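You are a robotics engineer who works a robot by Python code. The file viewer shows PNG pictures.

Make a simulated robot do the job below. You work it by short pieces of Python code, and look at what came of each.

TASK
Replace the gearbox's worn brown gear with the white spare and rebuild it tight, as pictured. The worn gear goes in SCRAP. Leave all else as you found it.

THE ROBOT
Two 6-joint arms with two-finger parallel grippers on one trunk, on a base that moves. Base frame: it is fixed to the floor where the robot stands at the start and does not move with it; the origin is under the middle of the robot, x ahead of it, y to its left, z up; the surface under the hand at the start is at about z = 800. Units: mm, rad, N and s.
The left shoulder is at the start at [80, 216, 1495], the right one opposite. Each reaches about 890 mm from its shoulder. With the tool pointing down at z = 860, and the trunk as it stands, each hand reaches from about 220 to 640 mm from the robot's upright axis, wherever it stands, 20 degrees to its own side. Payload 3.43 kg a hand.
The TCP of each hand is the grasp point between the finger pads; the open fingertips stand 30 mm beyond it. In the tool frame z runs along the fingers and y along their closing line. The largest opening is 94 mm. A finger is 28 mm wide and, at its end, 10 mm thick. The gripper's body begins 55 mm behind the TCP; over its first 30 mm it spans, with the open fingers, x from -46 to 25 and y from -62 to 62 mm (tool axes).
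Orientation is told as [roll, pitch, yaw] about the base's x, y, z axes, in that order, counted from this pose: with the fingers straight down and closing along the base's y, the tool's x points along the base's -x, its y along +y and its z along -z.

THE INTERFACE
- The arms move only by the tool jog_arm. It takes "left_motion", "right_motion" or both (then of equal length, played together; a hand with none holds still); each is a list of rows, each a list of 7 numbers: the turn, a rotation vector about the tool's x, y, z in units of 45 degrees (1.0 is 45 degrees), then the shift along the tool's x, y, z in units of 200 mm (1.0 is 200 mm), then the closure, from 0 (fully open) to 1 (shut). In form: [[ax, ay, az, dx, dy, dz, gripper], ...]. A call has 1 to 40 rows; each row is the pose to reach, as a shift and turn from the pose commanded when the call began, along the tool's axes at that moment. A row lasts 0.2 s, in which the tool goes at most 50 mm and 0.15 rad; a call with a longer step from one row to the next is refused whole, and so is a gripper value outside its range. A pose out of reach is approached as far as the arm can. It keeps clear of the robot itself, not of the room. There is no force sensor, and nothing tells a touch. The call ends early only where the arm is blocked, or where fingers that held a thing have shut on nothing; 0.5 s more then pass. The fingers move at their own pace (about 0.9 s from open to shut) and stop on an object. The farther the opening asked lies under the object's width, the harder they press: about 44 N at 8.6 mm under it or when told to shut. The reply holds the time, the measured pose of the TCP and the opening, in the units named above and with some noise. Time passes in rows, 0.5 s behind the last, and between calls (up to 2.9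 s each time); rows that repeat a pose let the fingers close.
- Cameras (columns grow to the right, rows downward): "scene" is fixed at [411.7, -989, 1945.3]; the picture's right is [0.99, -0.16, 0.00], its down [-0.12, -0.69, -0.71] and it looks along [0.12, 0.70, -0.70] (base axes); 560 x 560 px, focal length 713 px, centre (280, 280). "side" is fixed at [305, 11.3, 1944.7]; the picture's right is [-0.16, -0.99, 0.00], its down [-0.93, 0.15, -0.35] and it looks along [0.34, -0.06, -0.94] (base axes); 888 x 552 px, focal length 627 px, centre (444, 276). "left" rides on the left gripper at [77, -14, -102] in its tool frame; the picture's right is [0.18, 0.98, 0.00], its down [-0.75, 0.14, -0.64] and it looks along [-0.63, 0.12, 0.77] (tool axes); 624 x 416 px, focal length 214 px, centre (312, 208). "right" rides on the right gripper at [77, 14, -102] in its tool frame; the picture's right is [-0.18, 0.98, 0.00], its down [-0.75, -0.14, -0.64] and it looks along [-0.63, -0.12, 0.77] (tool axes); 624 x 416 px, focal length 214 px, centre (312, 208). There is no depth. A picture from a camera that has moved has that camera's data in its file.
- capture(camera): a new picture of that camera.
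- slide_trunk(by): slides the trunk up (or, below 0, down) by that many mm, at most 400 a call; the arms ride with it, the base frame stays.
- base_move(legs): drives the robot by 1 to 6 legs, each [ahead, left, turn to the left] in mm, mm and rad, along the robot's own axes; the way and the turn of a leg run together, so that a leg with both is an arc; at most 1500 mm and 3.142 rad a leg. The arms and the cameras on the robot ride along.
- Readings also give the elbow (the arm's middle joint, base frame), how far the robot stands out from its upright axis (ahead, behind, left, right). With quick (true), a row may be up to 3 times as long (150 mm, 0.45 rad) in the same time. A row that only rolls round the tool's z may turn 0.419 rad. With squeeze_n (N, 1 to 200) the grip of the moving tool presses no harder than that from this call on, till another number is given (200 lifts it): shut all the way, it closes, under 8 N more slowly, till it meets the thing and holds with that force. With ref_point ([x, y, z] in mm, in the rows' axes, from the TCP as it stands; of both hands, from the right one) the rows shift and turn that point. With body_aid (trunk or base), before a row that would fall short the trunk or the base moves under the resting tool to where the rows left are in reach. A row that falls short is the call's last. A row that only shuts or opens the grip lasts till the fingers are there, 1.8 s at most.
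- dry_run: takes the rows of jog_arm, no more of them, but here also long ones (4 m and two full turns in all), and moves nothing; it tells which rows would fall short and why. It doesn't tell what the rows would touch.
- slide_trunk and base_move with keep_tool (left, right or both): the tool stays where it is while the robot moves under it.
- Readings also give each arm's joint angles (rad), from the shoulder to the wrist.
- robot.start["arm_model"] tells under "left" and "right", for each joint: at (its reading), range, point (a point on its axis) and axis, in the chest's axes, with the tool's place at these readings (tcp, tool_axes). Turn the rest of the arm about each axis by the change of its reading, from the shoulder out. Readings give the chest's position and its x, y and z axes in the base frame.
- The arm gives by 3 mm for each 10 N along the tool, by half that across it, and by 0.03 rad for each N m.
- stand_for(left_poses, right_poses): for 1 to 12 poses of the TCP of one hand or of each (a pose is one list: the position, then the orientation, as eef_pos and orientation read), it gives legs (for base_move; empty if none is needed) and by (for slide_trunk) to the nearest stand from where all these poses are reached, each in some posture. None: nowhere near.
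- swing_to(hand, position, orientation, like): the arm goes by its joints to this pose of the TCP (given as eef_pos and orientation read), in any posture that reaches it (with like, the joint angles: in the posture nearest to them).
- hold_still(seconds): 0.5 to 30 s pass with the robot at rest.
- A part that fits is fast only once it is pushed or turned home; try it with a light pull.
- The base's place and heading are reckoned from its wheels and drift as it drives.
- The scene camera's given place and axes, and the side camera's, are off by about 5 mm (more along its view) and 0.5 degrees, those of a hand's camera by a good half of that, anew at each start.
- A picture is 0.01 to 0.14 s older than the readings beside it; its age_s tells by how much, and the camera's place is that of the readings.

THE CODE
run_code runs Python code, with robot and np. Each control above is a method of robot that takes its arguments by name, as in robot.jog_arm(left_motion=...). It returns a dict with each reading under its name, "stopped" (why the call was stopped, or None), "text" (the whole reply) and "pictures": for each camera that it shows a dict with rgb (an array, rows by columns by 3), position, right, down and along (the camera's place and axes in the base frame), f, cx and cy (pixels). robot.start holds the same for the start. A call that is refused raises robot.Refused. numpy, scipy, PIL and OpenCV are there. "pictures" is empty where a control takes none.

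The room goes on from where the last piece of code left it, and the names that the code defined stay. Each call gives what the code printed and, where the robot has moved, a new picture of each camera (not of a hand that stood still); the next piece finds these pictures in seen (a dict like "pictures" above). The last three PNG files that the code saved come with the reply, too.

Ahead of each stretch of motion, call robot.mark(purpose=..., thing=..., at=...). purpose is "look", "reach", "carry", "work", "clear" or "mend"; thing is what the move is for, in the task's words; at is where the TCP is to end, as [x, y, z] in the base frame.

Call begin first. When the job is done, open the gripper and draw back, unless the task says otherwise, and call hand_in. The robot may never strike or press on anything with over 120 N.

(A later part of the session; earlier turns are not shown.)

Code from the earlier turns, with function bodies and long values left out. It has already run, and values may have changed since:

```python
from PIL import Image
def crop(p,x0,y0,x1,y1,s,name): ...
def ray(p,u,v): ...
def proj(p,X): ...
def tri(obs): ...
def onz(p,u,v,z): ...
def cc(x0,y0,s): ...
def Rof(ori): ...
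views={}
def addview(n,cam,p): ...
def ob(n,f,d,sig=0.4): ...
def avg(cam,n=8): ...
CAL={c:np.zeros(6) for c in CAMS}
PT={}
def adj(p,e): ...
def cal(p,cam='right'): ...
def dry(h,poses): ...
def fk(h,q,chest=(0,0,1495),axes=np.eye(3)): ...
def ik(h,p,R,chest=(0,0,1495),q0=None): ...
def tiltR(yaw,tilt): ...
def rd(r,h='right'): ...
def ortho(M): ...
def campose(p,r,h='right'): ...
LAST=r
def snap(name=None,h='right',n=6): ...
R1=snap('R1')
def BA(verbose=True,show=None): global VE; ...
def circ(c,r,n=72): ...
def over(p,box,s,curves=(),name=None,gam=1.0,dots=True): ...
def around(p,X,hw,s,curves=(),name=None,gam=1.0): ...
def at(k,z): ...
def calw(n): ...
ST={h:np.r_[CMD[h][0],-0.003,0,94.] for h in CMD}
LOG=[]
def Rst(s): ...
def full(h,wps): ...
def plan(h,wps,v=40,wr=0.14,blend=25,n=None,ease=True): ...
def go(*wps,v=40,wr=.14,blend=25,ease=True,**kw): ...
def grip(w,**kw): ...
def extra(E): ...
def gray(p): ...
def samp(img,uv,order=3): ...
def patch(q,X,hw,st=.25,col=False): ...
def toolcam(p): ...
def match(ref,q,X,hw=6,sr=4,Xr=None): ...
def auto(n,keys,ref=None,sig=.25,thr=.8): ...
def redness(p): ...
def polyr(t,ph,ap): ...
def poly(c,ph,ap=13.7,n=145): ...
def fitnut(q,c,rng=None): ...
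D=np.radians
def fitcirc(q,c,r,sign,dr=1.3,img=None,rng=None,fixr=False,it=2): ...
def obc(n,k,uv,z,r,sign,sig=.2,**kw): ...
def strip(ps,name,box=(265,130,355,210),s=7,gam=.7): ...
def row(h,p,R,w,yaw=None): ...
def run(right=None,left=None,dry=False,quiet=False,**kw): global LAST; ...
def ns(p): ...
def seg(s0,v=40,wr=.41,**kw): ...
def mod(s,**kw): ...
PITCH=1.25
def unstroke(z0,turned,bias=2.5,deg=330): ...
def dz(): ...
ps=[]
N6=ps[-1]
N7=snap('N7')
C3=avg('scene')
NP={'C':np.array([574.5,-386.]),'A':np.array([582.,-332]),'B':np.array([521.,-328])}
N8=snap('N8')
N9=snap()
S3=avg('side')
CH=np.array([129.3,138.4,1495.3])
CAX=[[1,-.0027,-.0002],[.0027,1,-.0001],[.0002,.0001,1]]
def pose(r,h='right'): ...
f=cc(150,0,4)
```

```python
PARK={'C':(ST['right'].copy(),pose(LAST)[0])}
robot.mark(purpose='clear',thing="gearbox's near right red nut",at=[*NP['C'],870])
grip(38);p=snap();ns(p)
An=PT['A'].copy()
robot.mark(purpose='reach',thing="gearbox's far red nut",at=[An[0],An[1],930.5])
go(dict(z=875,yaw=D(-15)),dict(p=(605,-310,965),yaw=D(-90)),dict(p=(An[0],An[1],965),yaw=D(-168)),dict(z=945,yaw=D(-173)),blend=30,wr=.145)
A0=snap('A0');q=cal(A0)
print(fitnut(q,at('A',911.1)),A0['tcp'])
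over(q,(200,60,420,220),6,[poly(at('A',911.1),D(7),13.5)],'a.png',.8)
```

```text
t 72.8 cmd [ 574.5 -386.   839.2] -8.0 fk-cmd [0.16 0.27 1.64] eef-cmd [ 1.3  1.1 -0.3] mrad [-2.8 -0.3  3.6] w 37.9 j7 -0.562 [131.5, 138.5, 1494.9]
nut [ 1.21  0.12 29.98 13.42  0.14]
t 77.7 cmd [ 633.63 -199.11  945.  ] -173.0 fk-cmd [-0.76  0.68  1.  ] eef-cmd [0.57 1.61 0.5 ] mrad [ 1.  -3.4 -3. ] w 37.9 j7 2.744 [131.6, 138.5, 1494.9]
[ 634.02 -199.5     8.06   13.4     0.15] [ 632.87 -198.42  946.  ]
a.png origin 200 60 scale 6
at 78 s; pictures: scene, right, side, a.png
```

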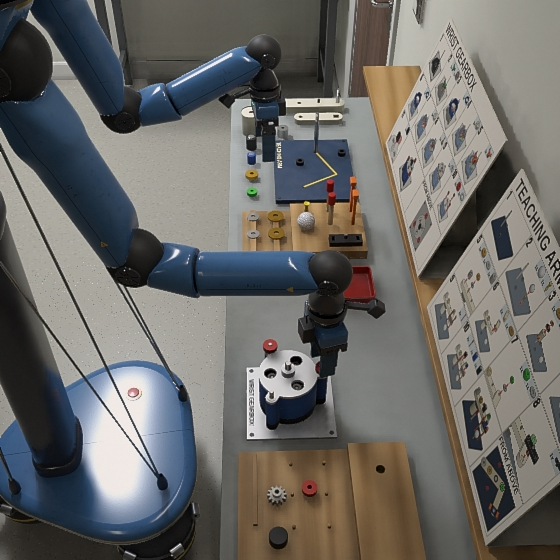

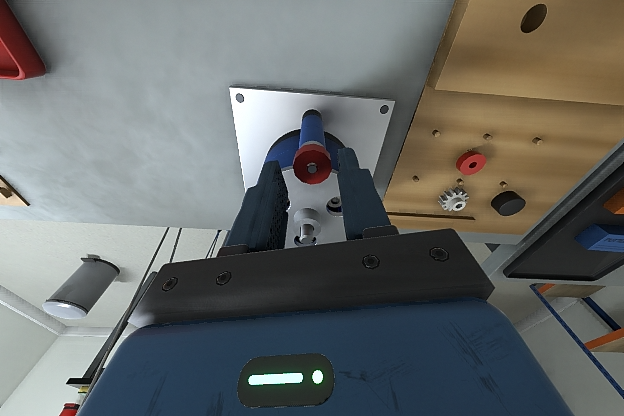

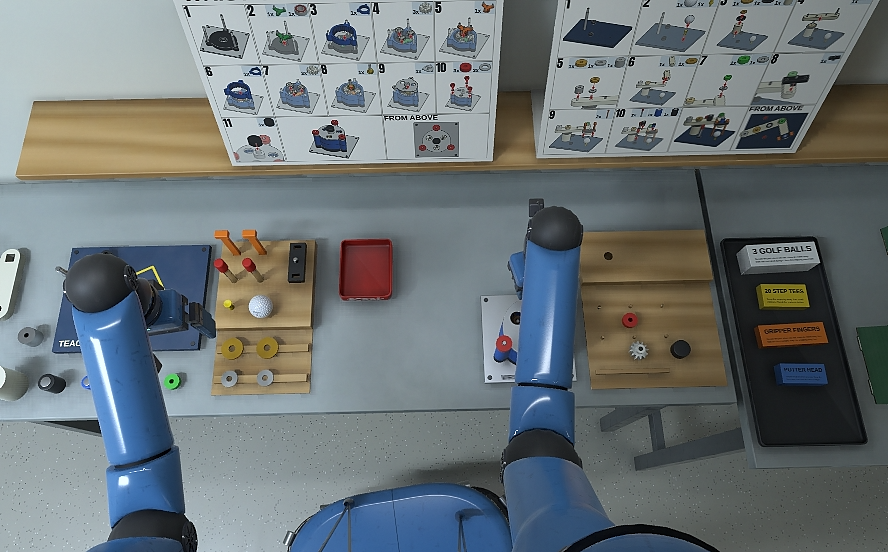

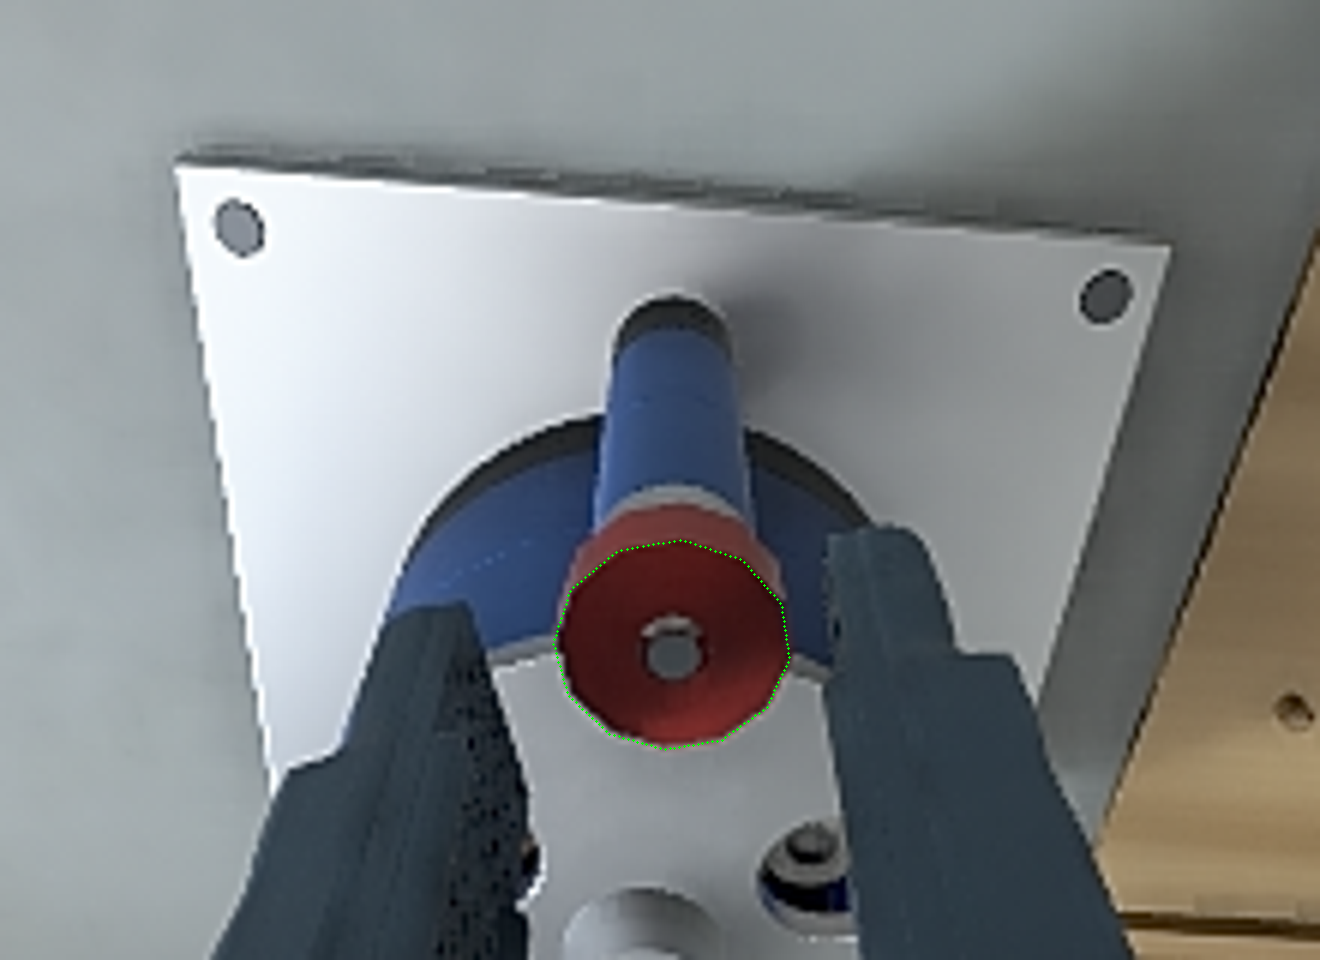

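```python
def unscrew(name,xy,y0,y1,z0=930.2):
    go(dict(p=(*xy,z0)),v=15)
    p=snap();ns(p)
    robot.mark(purpose='work',thing=name,at=[*xy,z0+9])
    s=mod(ST['right'],w=0);turned=y1-y0
    run([s]+seg(s,yaw=D(y1),z=z0+PITCH*turned/360))
    ps=[snap()];ns(ps[-1])
    for i in range(3):
        turned=unstroke(z0,turned,bias=0);ps.append(snap());ns(ps[-1])
    t=[mod(ST['right'],w=36)];t+=seg(t[-1],yaw=D(y1-330));t.append(mod(t[-1],w=0));turned+=180
    t+=seg(t[-1],yaw=D(y1-150),z=z0+PITCH*turned/360+3.3);run(t);ps.append(snap());ns(ps[-1]);print('turned',turned,'dz',dz())
    return ps
def unstroke(z0,turned,bias=2.5,deg=330):
    s=ST['right'];y1=s[3];z=z0+PITCH*turned/360
    t=[mod(s,z=z)] if abs(z-s[2])>.05 else []
    t.append(mod(s,z=z,w=36));t+=seg(t[-1],yaw=y1-D(deg));t.append(mod(t[-1],w=0))
    t+=seg(t[-1],yaw=y1,z=z+PITCH*deg/360+bias);run(t);return turned+deg
ps=unscrew("gearbox's far red nut",(634.0,-199.7),-173,151)
strip(ps[-2:],'a.png')
```

```text
t 78.5 cmd [ 634.  -199.7  930.2] -173.0 fk-cmd [ 0.41 -0.08  1.2 ] eef-cmd [ 1.   1.2 -0.2] mrad [ 0.7 -4.3 -1.1] w 37.9 j7 2.74 [131.5, 138.6, 1494.9]
nut [ 0.38  0.09 29.86 13.38  0.14]
t 82.7 cmd [ 634.   -199.7   931.33] 151.0 fk-cmd [ 0.07  0.47 -0.12] eef-cmd [ 0.8   0.5  -1.12] mrad [-0.1  0.1 -1.1] w 26.3 j7 -2.913 [131.3, 138.6, 1494.9]
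nut [-0.44  0.06  0.16 13.46  0.28]
t 91.6 cmd [ 634.   -199.7   932.47] 151.0 fk-cmd [ 0.14 -0.04  1.48] eef-cmd [0.9  1.3  0.33] mrad [ 1.2 -2.4  4. ] w 26.3 j7 -2.92 [131.2, 139.2, 1494.9]
nut [ 1.25  0.13  0.29 13.37  0.22]
t 100.2 cmd [ 634.   -199.7   933.62] 151.0 fk-cmd [-0.62 -0.25  0.78] eef-cmd [ 1.3   1.1  -0.42] mrad [0.7 2.9 5.9] w 26.3 j7 -2.922 [131.8, 139.1, 1494.9]
nut [ 0.48  0.05  1.14 13.45  0.2 ]
t 109.0 cmd [ 634.   -199.7   934.76] 151.0 fk-cmd [-0.45 -0.12  1.11] eef-cmd [ 0.3   1.1  -0.36] mrad [ 3.   0.2 -0.9] w 26.3 j7 -2.916 [131.3, 139.2, 1494.9]
nut [ 1.12  0.18  0.62 13.3   0.21]
t 116.7 cmd [ 634.   -199.7   938.69] 1.0 fk-cmd [-0.69 -0.71  0.13] eef-cmd [ 0.8  -0.4  -0.79] mrad [-2.6 -1.3  1.7] w 26.3 j7 -0.3 [131.4, 138.5, 1494.9]
nut [ 0.24  0.01 29.89 13.38  0.1 ]
turned 1494 dz 0.13103081143083273
at 117 s; pictures: scene, right, side, a.png
```

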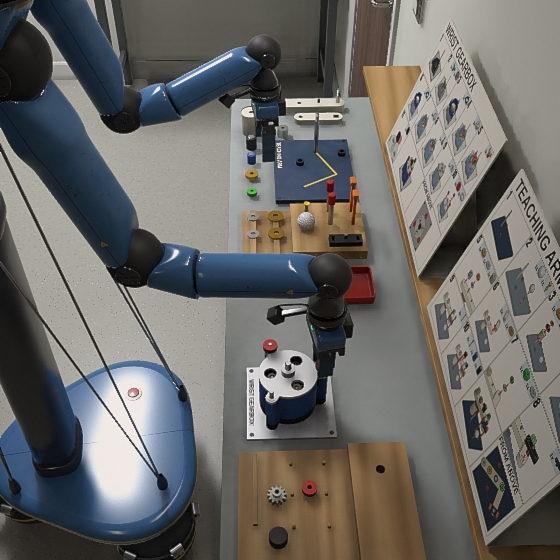

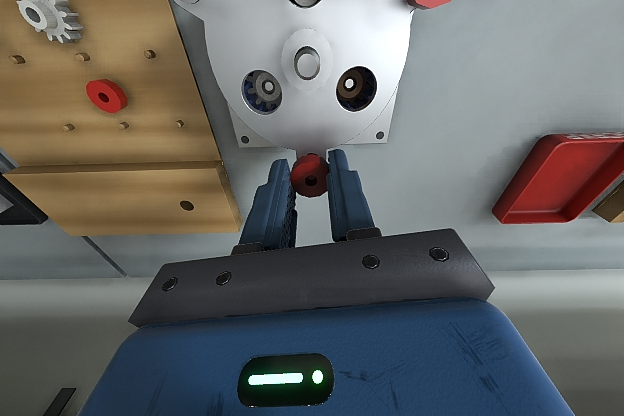

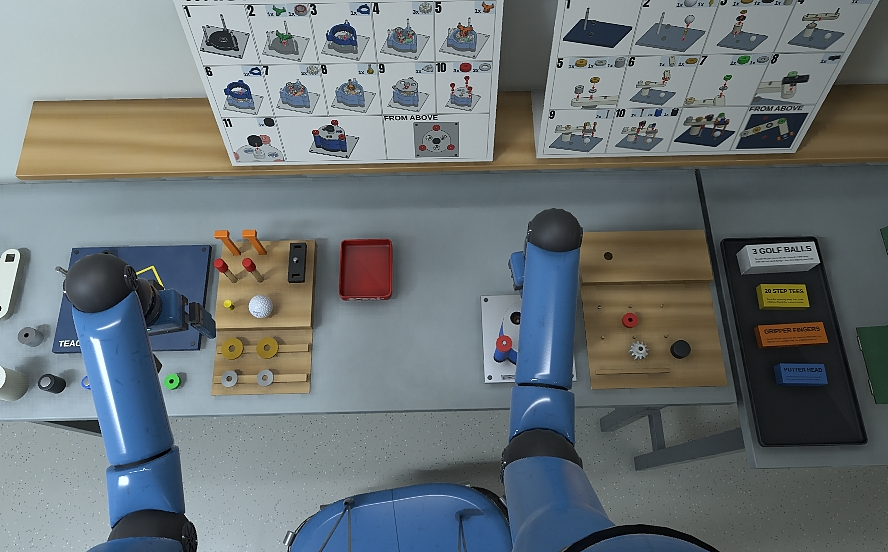

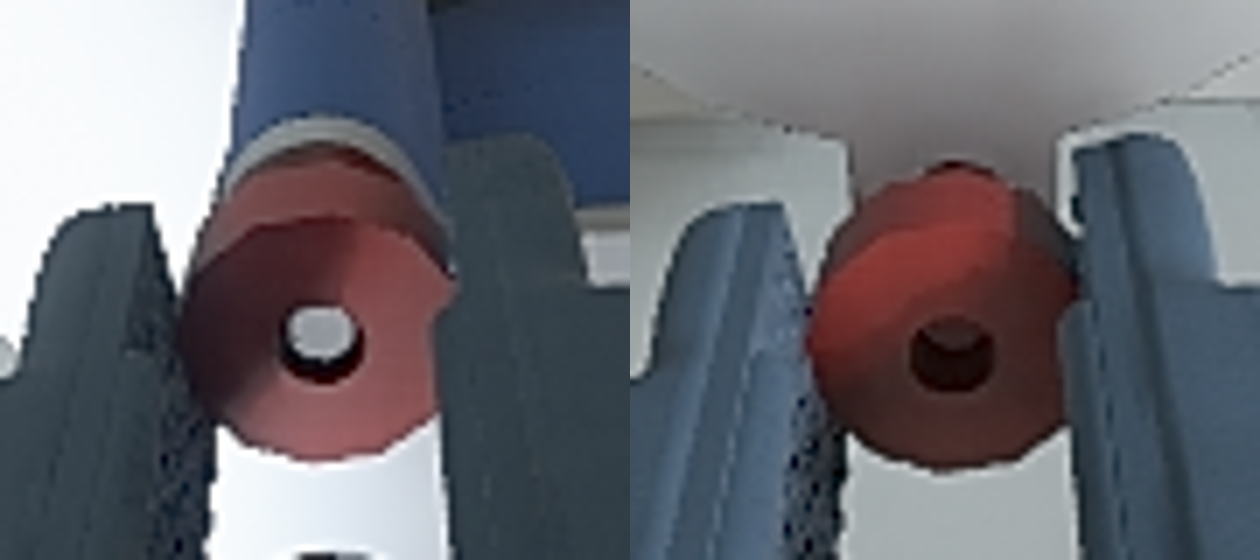

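```python
A1=ps[-1];addview('A1','right',A1)
def park(k,name,via):
    robot.mark(purpose='carry',thing=name,at=[*NP[k],839])
    go(dict(z=948),v=6);assert dz()>-1.5
    go(dict(z=972),*via,dict(p=(*NP[k],900),yaw=D(-8)),dict(z=843),blend=25)
    p=snap('P'+k);ns(p)
    go(dict(z=839.6-dz()),v=4);ns(snap())
    PARK[k]=(ST['right'].copy(),pose(LAST)[0])
    robot.mark(purpose='clear',thing=name,at=[*NP[k],875])
    grip(38);ns(snap())
park('A',"gearbox's far red nut",[dict(p=(592,-315,965))])
Bn=PT['B'].copy()
robot.mark(purpose='reach',thing="gearbox's near left red nut",at=[Bn[0],Bn[1],930.5])
go(dict(z=890,yaw=D(-12)),dict(p=(580,-320,975),yaw=D(-50)),dict(p=(Bn[0],Bn[1],975),yaw=D(-168)),dict(z=945,yaw=D(-173)),blend=25,wr=.145)
B0=snap('B0');q=cal(B0)
print(fitnut(q,at('B',911.1)),B0['tcp'])
over(q,(220,10,520,230),5,[poly(at('B',911.1),D(7),13.5)],'a.png',.8)
```

```text
t 117.9 cmd [ 634.  -199.7  948. ] 1.0 fk-cmd [-0.22  0.5  -0.23] eef-cmd [ 0.6  0.2 -1.3] mrad [-0.7 -1.9  0.9] w 26.3 j7 -0.297 [131.6, 138.6, 1494.9]
t 120.0 cmd [ 582. -332.  843.] -8.0 fk-cmd [-0.31 -1.12  1.74] eef-cmd [ 1.4 -1.1 -0.3] mrad [-1.1 -6.6  1.2] w 26.3 j7 -0.464 [131.6, 138.4, 1494.9]
nut [ 0.19 -0.05  1.81 13.37  0.37]
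t 121.1 cmd [ 582.   -332.    837.86] -8.0 fk-cmd [-0.9  -0.72  1.28] eef-cmd [ 0.7  -1.3   0.54] mrad [ 0.6 -4.1  1.1] w 26.3 j7 -0.464 [131.3, 138.6, 1494.9]
nut [ 0.11  0.    0.69 13.49  0.21]
t 121.9 cmd [ 582.   -332.    837.86] -8.0 fk-cmd [-0.56 -0.95  1.  ] eef-cmd [ 1.1  -1.4   0.14] mrad [ 0.6 -4.1  1.1] w 37.6 j7 -0.464 [131.6, 138.4, 1494.9]
nut [-0.04 -0.05 29.85 13.62  0.12]
t 127.0 cmd [ 546.25 -131.39  945.  ] -173.0 fk-cmd [ 0.19 -1.14  0.16] eef-cmd [ 0.85 -0.21 -1.2 ] mrad [-0.8 -3.9 -4.2] w 37.6 j7 2.862 [131.3, 138.6, 1494.9]
[ 547.8  -132.01    7.1    13.37    0.11] [ 546.45 -132.52  945.16]
a.png origin 220 10 scale 5
at 127 s; pictures: scene, right, side, a.png
```

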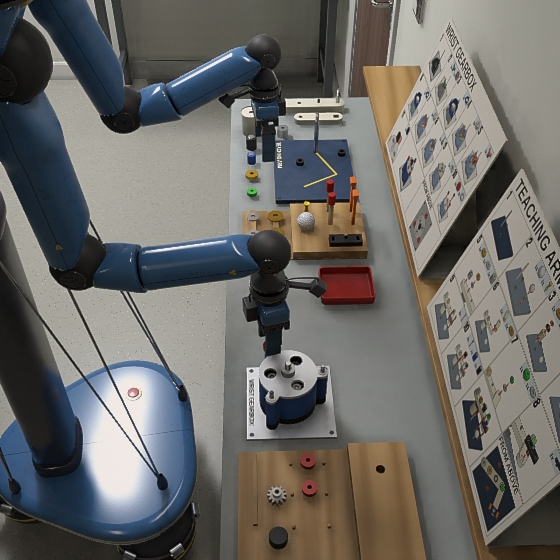

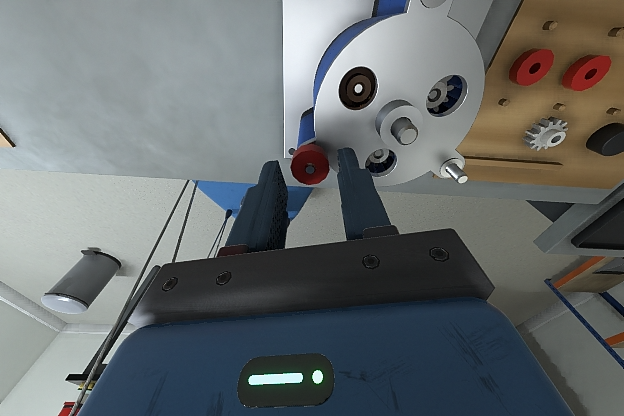

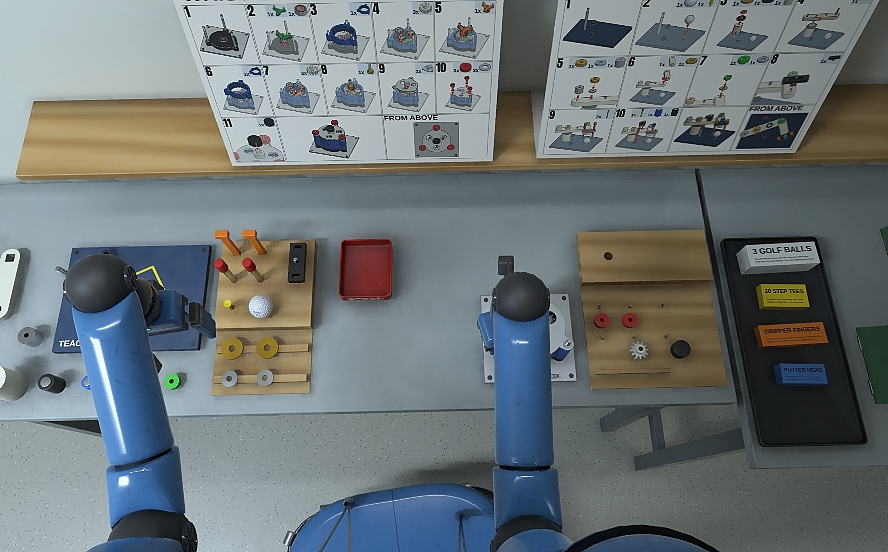

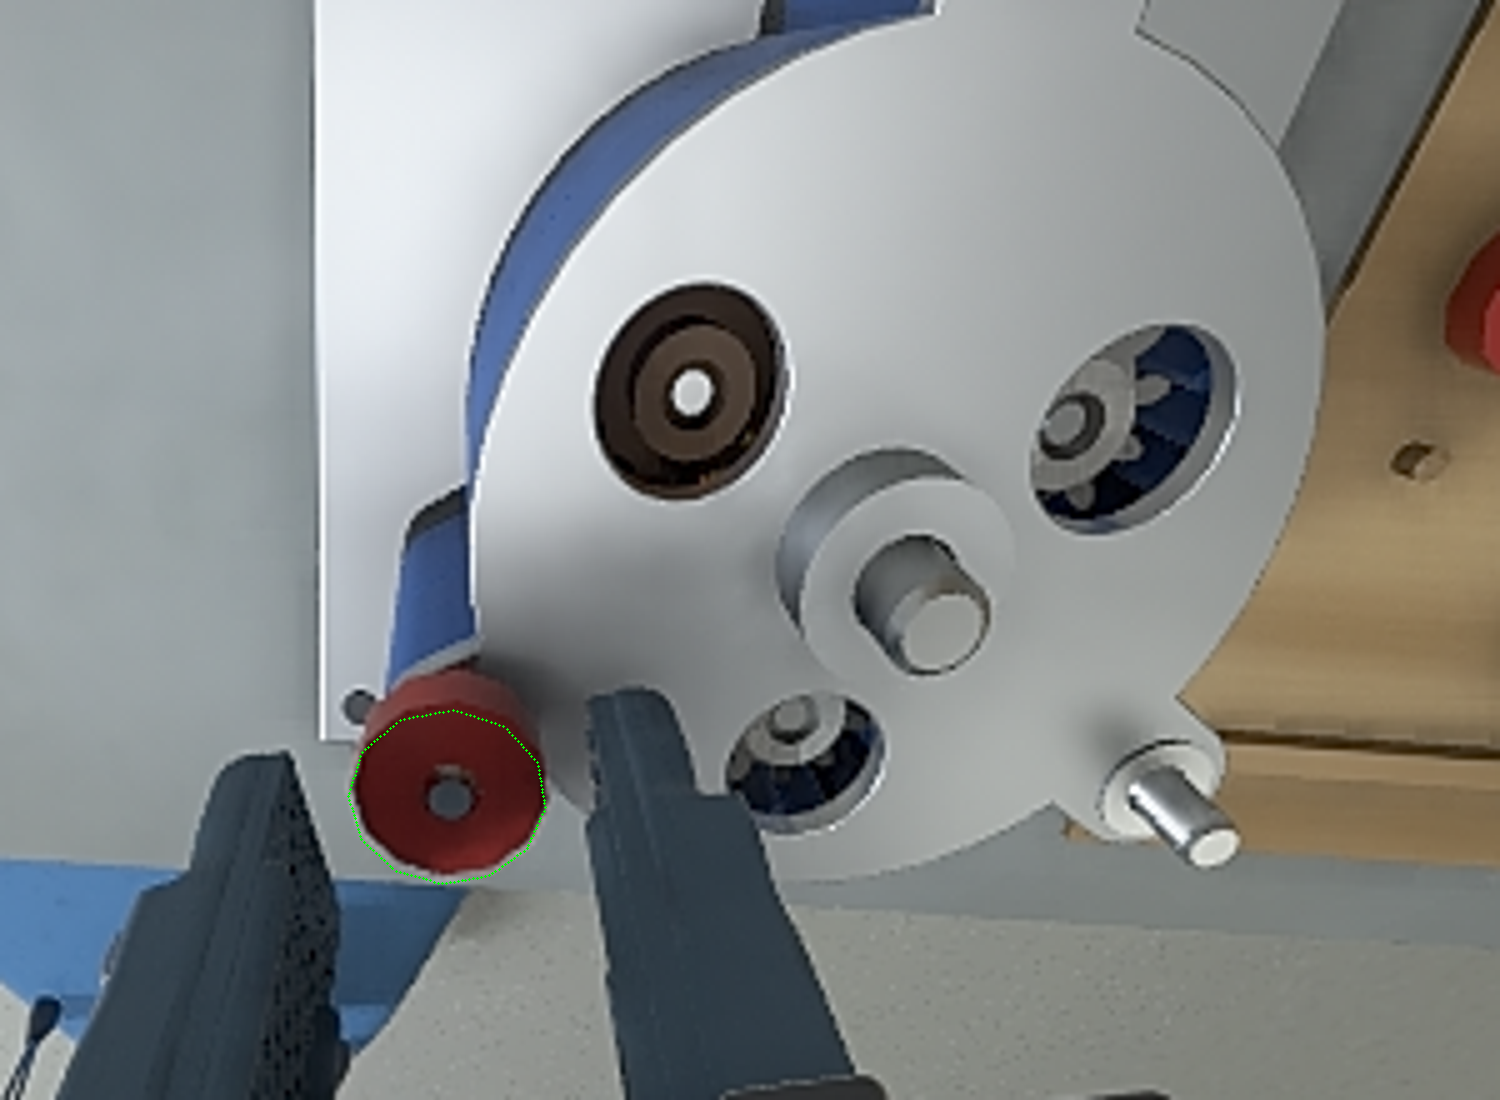

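```python
def obk(n,keys,dr=None):
    q=cal(views[n][1])
    for k in keys:
        uv=proj(q,PT[k])
        if k[0]=='s': obc(n,k,uv,PT[k][2],4.45,1,dr=dr or 2,it=3)
        elif k[0]=='w': obc(n,k,uv,PT[k][2],12.1,1,dr=dr or 1.5,it=3,sig=.3)
        elif k[:3]=='pin': obc(n,k,uv,PT[k][2],2.5,-1,dr=dr or 1.2,it=3)
        elif k=='SP': obc(n,k,uv,PT[k][2],4.25,1,dr=dr or 1.5,it=3,sig=.3)
        elif k=='hole': obc(n,k,uv,PT[k][2],8.5,1,dr=dr or 2.5,it=3,sig=.3)
        else: obc(n,k,uv,PT[k][2],3.1,-1,dr=dr or 1.2,it=3,sig=.3)
obk('A0',['sFL','sFR','hole','A']);obk('A1',['sFL','sFR','hole','wB','wR','pinB','pinR']);obk('B0',['wB','pinB','B']);obk('PA',['sFR','SP'])
f=cc(220,10,5);ob('B0',f,dict(C=(1214,847),pinN=(790,716),pinR=(1064,426)),.3)
BA(show=['A','B','C','K','wN','wB','wR','SP','pinB','pinR','pinN']);print(extra(CAL)*.4,extra.d)
for n in ['B0','R3','R10']: print(fitnut(calw(n),at('B',911.1)))
```

```text
A0 sFL [-0.41 -0.11] 4.31 0.05
A0 sFR [-0.07 -0.59] 4.44 0.06
A0 hole [-0.04 -0.27] 8.48 0.05
A0 A [0.28 0.57] 2.99 0.1
A1 sFL [-0.89 -0.  ] 4.37 0.05
A1 sFR [-0.76  0.59] 4.37 0.06
A1 hole [-0.16  0.49] 8.41 0.14
A1 wB [-1.97  0.52] 12.12 0.05
A1 wR [-1.89  0.46] 12.18 0.1
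A1 pinB [-1.69  0.21] 2.57 0.05
A1 pinR [-1.33  0.32] 2.54 0.05
B0 wB [ 1.67 -2.73] 12.15 0.05
B0 pinB [ 0.99 -2.5 ] 2.6 0.06
B0 B [ 0.62 -1.41] 3.0 0.05
PA sFR [-0.31  0.73] 4.56 0.1
PA SP [0.19 1.42] 4.29 0.05
odo [ 2.66  3.09 -0.79]
side [-0.42  0.69 -4.44] [ 0.01 -0.1   0.24] +- [2.85 3.08 2.82] [0.16 0.15 0.15]
scene [-0.43  0.09 -2.69] [-0.22  0.59  0.14] +- [3.93 4.02 2.77] [0.17 0.17 0.15]
right [ 1.19 -0.82  3.21] [-0.16 -0.1   0.23] +- [0.15 0.47 0.6 ] [0.06 0.05 0.05]
left [-2.39 -1.26 -0.69] [ 0.17  0.1  -0.11] +- [1.13 1.35 1.37] [0.18 0.15 0.17]
A [ 633.65 -199.39  911.93] [0.18 0.15 0.74]
B [ 546.53 -131.56  912.36] [0.16 0.18 0.75]
C [ 531.02 -240.89  912.26] [0.14 0.16 0.76]
K [ 570.13 -190.59  927.42] [0.38 0.23 1.01]
SP [ 515.65 -387.74  825.18] [0.21 0.21 0.8 ]
pinB [ 588.79 -167.28  882.13] [0.15 0.14 0.77]
pinN [ 540.78 -186.66  882.38] [0.15 0.14 0.79]
pinR [ 581.62 -218.46  882.04] [0.12 0.13 0.76]
wB [ 590.51 -164.76  894.13] [0.15 0.17 0.76]
wN [ 537.71 -185.78  893.56] [0.15 0.14 0.78]
wR [ 582.76 -221.02  893.98] [0.12 0.13 0.75]
S0 rms 0.15  {}
C0 rms 0.18  {}
R0 rms 0.31 [-0.    0.15 -0.2  -0.31  0.15 -0.12] {}
L0 rms 0.34 [-0.03 -0.01 -0.    0.08  0.05 -0.05] {'wN': [1.1, 0.3]}
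R1 rms 0.15 [-0.12  0.53  0.1  -1.45 -0.2  -0.12] {}
R2 rms 0.24 [-0.04 -0.18  0.06  0.32  0.38 -0.28] {}
R3 rms 0.27 [ 0.06  0.28 -0.45 -0.09  0.29 -0.71] {'pinN': [-0.2, -0.9]}
R5 rms 0.12 [-0.36  0.47 -0.19 -0.61 -0.37 -0.26] {}
R7 rms 0.1 [-0.05 -0.26  0.05  0.15  0.04 -0.31] {}
R8 rms 0.28 [ 0.17  0.29  0.09 -0.22  0.21  0.04] {}
R10 rms 0.19 [-0.14 -0.17 -0.59  0.74  0.65 -0.31] {}
N2 rms 0.26 [ 0.37  0.1   0.29  0.44 -0.73  1.04] {}
N3 rms 0.24 [-0.04 -0.27  0.22  0.15 -0.07  0.39] {}
N6 rms 0.37 [ 0.08 -0.32 -0.14  0.05 -0.56  0.84] {}
N7 rms 0.21 [ 0.07  0.01  0.36  0.2   0.38 -0.53] {}
N8 rms 0.15 [-0.13 -0.55 -0.02  0.43 -0.37  0.17] {}
A0 rms 0.11 [ 0.14 -0.22  0.03  0.09  0.4   0.2 ] {}
A1 rms 0.14 [ 0.67 -0.   -0.08  0.09  0.14  0.88] {}
PA rms 0.08 [ 0.04 -0.35 -0.26  0.37  0.04  0.04] {}
B0 rms 0.31 [-0.23  0.52  0.69 -0.6  -0.19 -0.31] {}
[ 0.23  0.03  0.39  0.48 -0.19  0.39 -0.11 -0.89 -0.95 -0.18  0.19  0.31 -0.08 -0.05 -0.08  0.18 -0.11] [-0.21  0.66 -0.19]
[ 546.94 -131.67    7.01   13.34    0.12]
[ 546.37 -131.77    6.91   13.48    0.05]
[ 546.68 -131.97    6.97   13.56    0.06]
at 127 s; pictures: none, as the robot has not moved
```

```python
ps=unscrew("gearbox's near left red nut",(547.1,-131.7),-173,157,z0=930.4)
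strip(ps[-2:],'a.png')
```

```text
t 127.9 cmd [ 547.1 -131.7  930.4] -173.0 fk-cmd [ 0.56 -1.02 -0.21] eef-cmd [ 1.5 -0.2 -0.4] mrad [-0.8 -3.9 -3.2] w 37.6 j7 2.861 [131.4, 138.6, 1494.9]
nut [-0.57 -1.43 29.49 13.48  0.15]
t 132.4 cmd [ 547.1  -131.7   931.55] 157.0 fk-cmd [-0.15 -0.24  0.24] eef-cmd [ 1.    1.1  -0.65] mrad [-0.1  0.1  2.2] w 26.3 j7 -2.902 [131.8, 139.1, 1495.0]
nut [-0.66  0.07 29.27 13.54  0.17]
t 141.3 cmd [ 547.1  -131.7   932.69] 157.0 fk-cmd [0.29 0.32 0.08] eef-cmd [0.9  0.6  1.51] mrad [-2.1  0.4 -0.1] w 26.3 j7 -2.897 [131.2, 138.6, 1494.9]
nut [-0.48  0.09  0.4  13.55  0.17]
t 150.1 cmd [ 547.1  -131.7   933.84] 157.0 fk-cmd [-0.33  0.2   0.19] eef-cmd [ 0.9   1.   -1.24] mrad [2.  0.7 1.4] w 26.3 j7 -2.901 [131.5, 139.1, 1494.9]
nut [-0.23  0.05 29.1  13.5   0.21]
t 159.0 cmd [ 547.1  -131.7   934.98] 157.0 fk-cmd [ 0.37 -0.04  0.98] eef-cmd [1.6  0.5  2.02] mrad [-2.3 -0.6  2.9] w 26.3 j7 -2.901 [131.2, 138.7, 1494.9]
nut [-0.23  0.18  0.11 13.41  0.15]
t 166.5 cmd [ 547.1  -131.7   938.91] 7.0 fk-cmd [-0.47 -0.17  0.46] eef-cmd [-0.7  -0.8  -0.91] mrad [-4.2 -6.4  3.7] w 26.3 j7 -0.284 [131.0, 138.9, 1494.9]
nut [-0.5   0.03  1.51 13.39  0.17]
turned 1500 dz 0.46271897653082306
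at 166 s; pictures: scene, right, side, a.png
```

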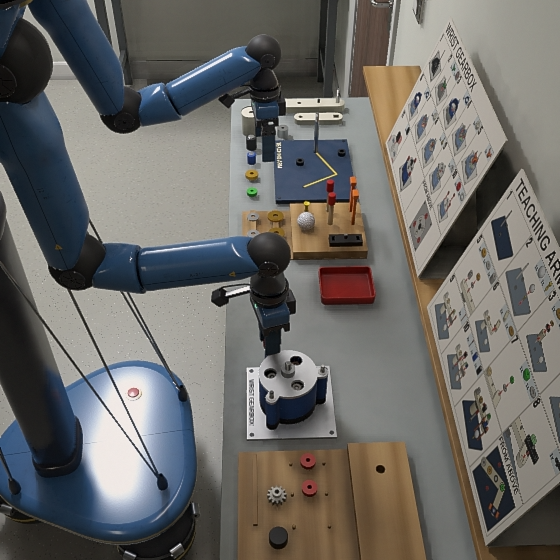

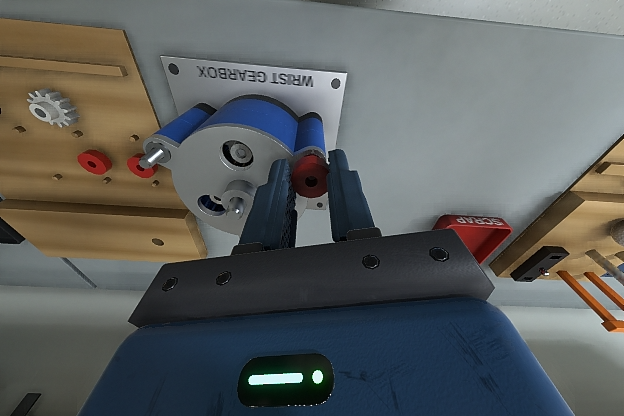

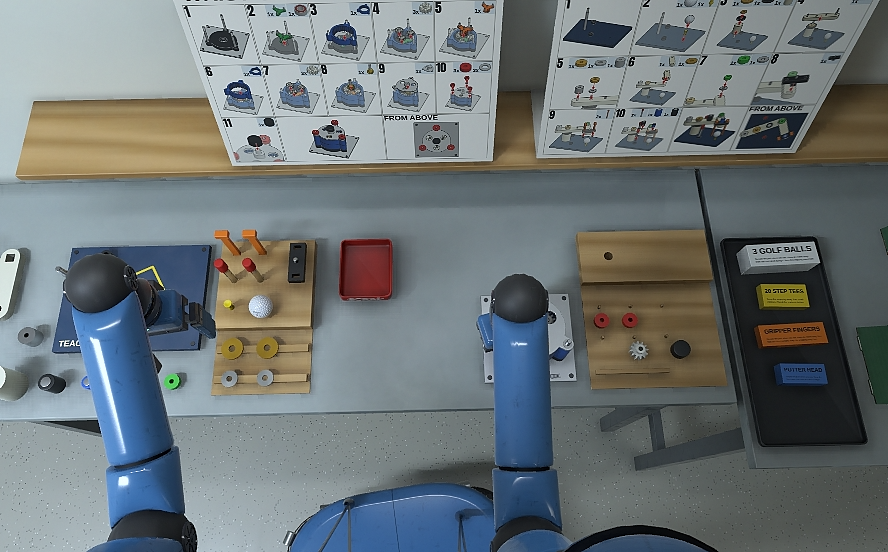

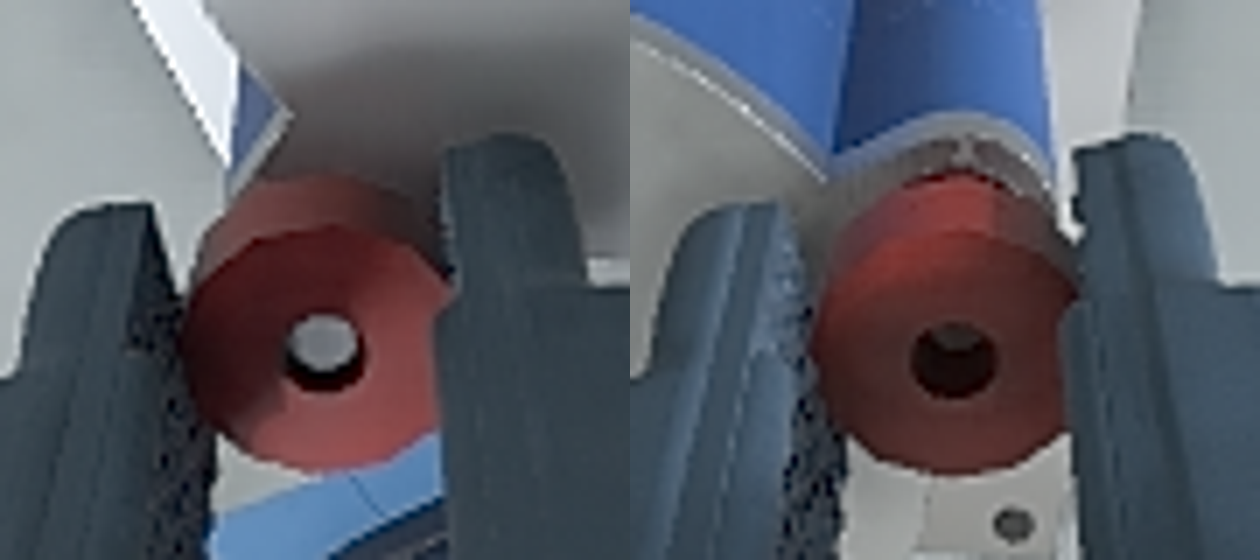

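```python
B1=ps[-1];addview('B1','right',B1)
park('B',"gearbox's near left red nut",[dict(p=(521,-326,972))])
G0=np.mean([PT[k] for k in 'ABC'],0);print(G0)
robot.mark(purpose='reach',thing="gearbox's cover",at=[G0[0],G0[1],926])
go(dict(z=900),dict(p=(524,-322,975)),dict(p=(G0[0],G0[1],975),w=40),dict(z=960),blend=25)
V0=snap('V0');q=cal(V0)
cs=[]
for k in 'ABC': cs+=[circ(at(k,895.5),8),circ(at(k,912.2),3.1)]
over(q,(190,60,430,235),6,cs,'a.png',.8)
Image.fromarray(np.hstack([around(q,at(k,900),28,10,[],None,1.0) for k in 'CAB'])).save('b.png')
C4=avg('scene');crop(C4,250,335,340,415,14,'c.png')
```

```text
t 168.4 cmd [ 547.1 -131.7  948. ] 7.0 fk-cmd [-1.36  0.18 -0.29] eef-cmd [ 0.2  1.2 -1.4] mrad [-2.3 -0.6  0.8] w 26.3 j7 -0.281 [131.5, 138.6, 1494.9]
t 171.0 cmd [ 521. -328.  843.] -8.0 fk-cmd [-3.52  0.43 -0.75] eef-cmd [-2.   0.6 -1.2] mrad [ 1.5 -2.6 -1.6] w 26.3 j7 -0.541 [131.6, 138.4, 1494.9]
nut [-0.33  0.12 28.73 13.28  0.89]
t 171.5 cmd [ 521.   -328.    840.35] -8.0 fk-cmd [-2.29 -0.57 -0.19] eef-cmd [-0.1  -0.2  -0.35] mrad [ 1.5 -2.6  0.4] w 26.3 j7 -0.543 [131.5, 138.4, 1494.9]
nut [-0.3  -0.03 28.96 13.19  0.79]
t 172.3 cmd [ 521.   -328.    840.35] -8.0 fk-cmd [-1.19 -1.47  0.31] eef-cmd [ 0.2  -0.3  -0.65] mrad [-0.4 -4.9  0.4] w 38.2 j7 -0.543 [131.5, 138.5, 1494.9]
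nut [-0.16  0.08 29.34 13.36  0.19]
[ 570.4  -190.61  912.19]
t 174.5 cmd [ 570.4  -190.61  960.  ] -8.0 fk-cmd [-1.88  0.68 -0.63] eef-cmd [-0.7   1.81 -0.2 ] mrad [-1.  -2.8 -1. ] w 38.2 j7 -0.162 [131.5, 138.5, 1494.9]
a.png origin 190 60 scale 6
at 175 s; pictures: scene, right, side, a.png, b.png, c.png
```

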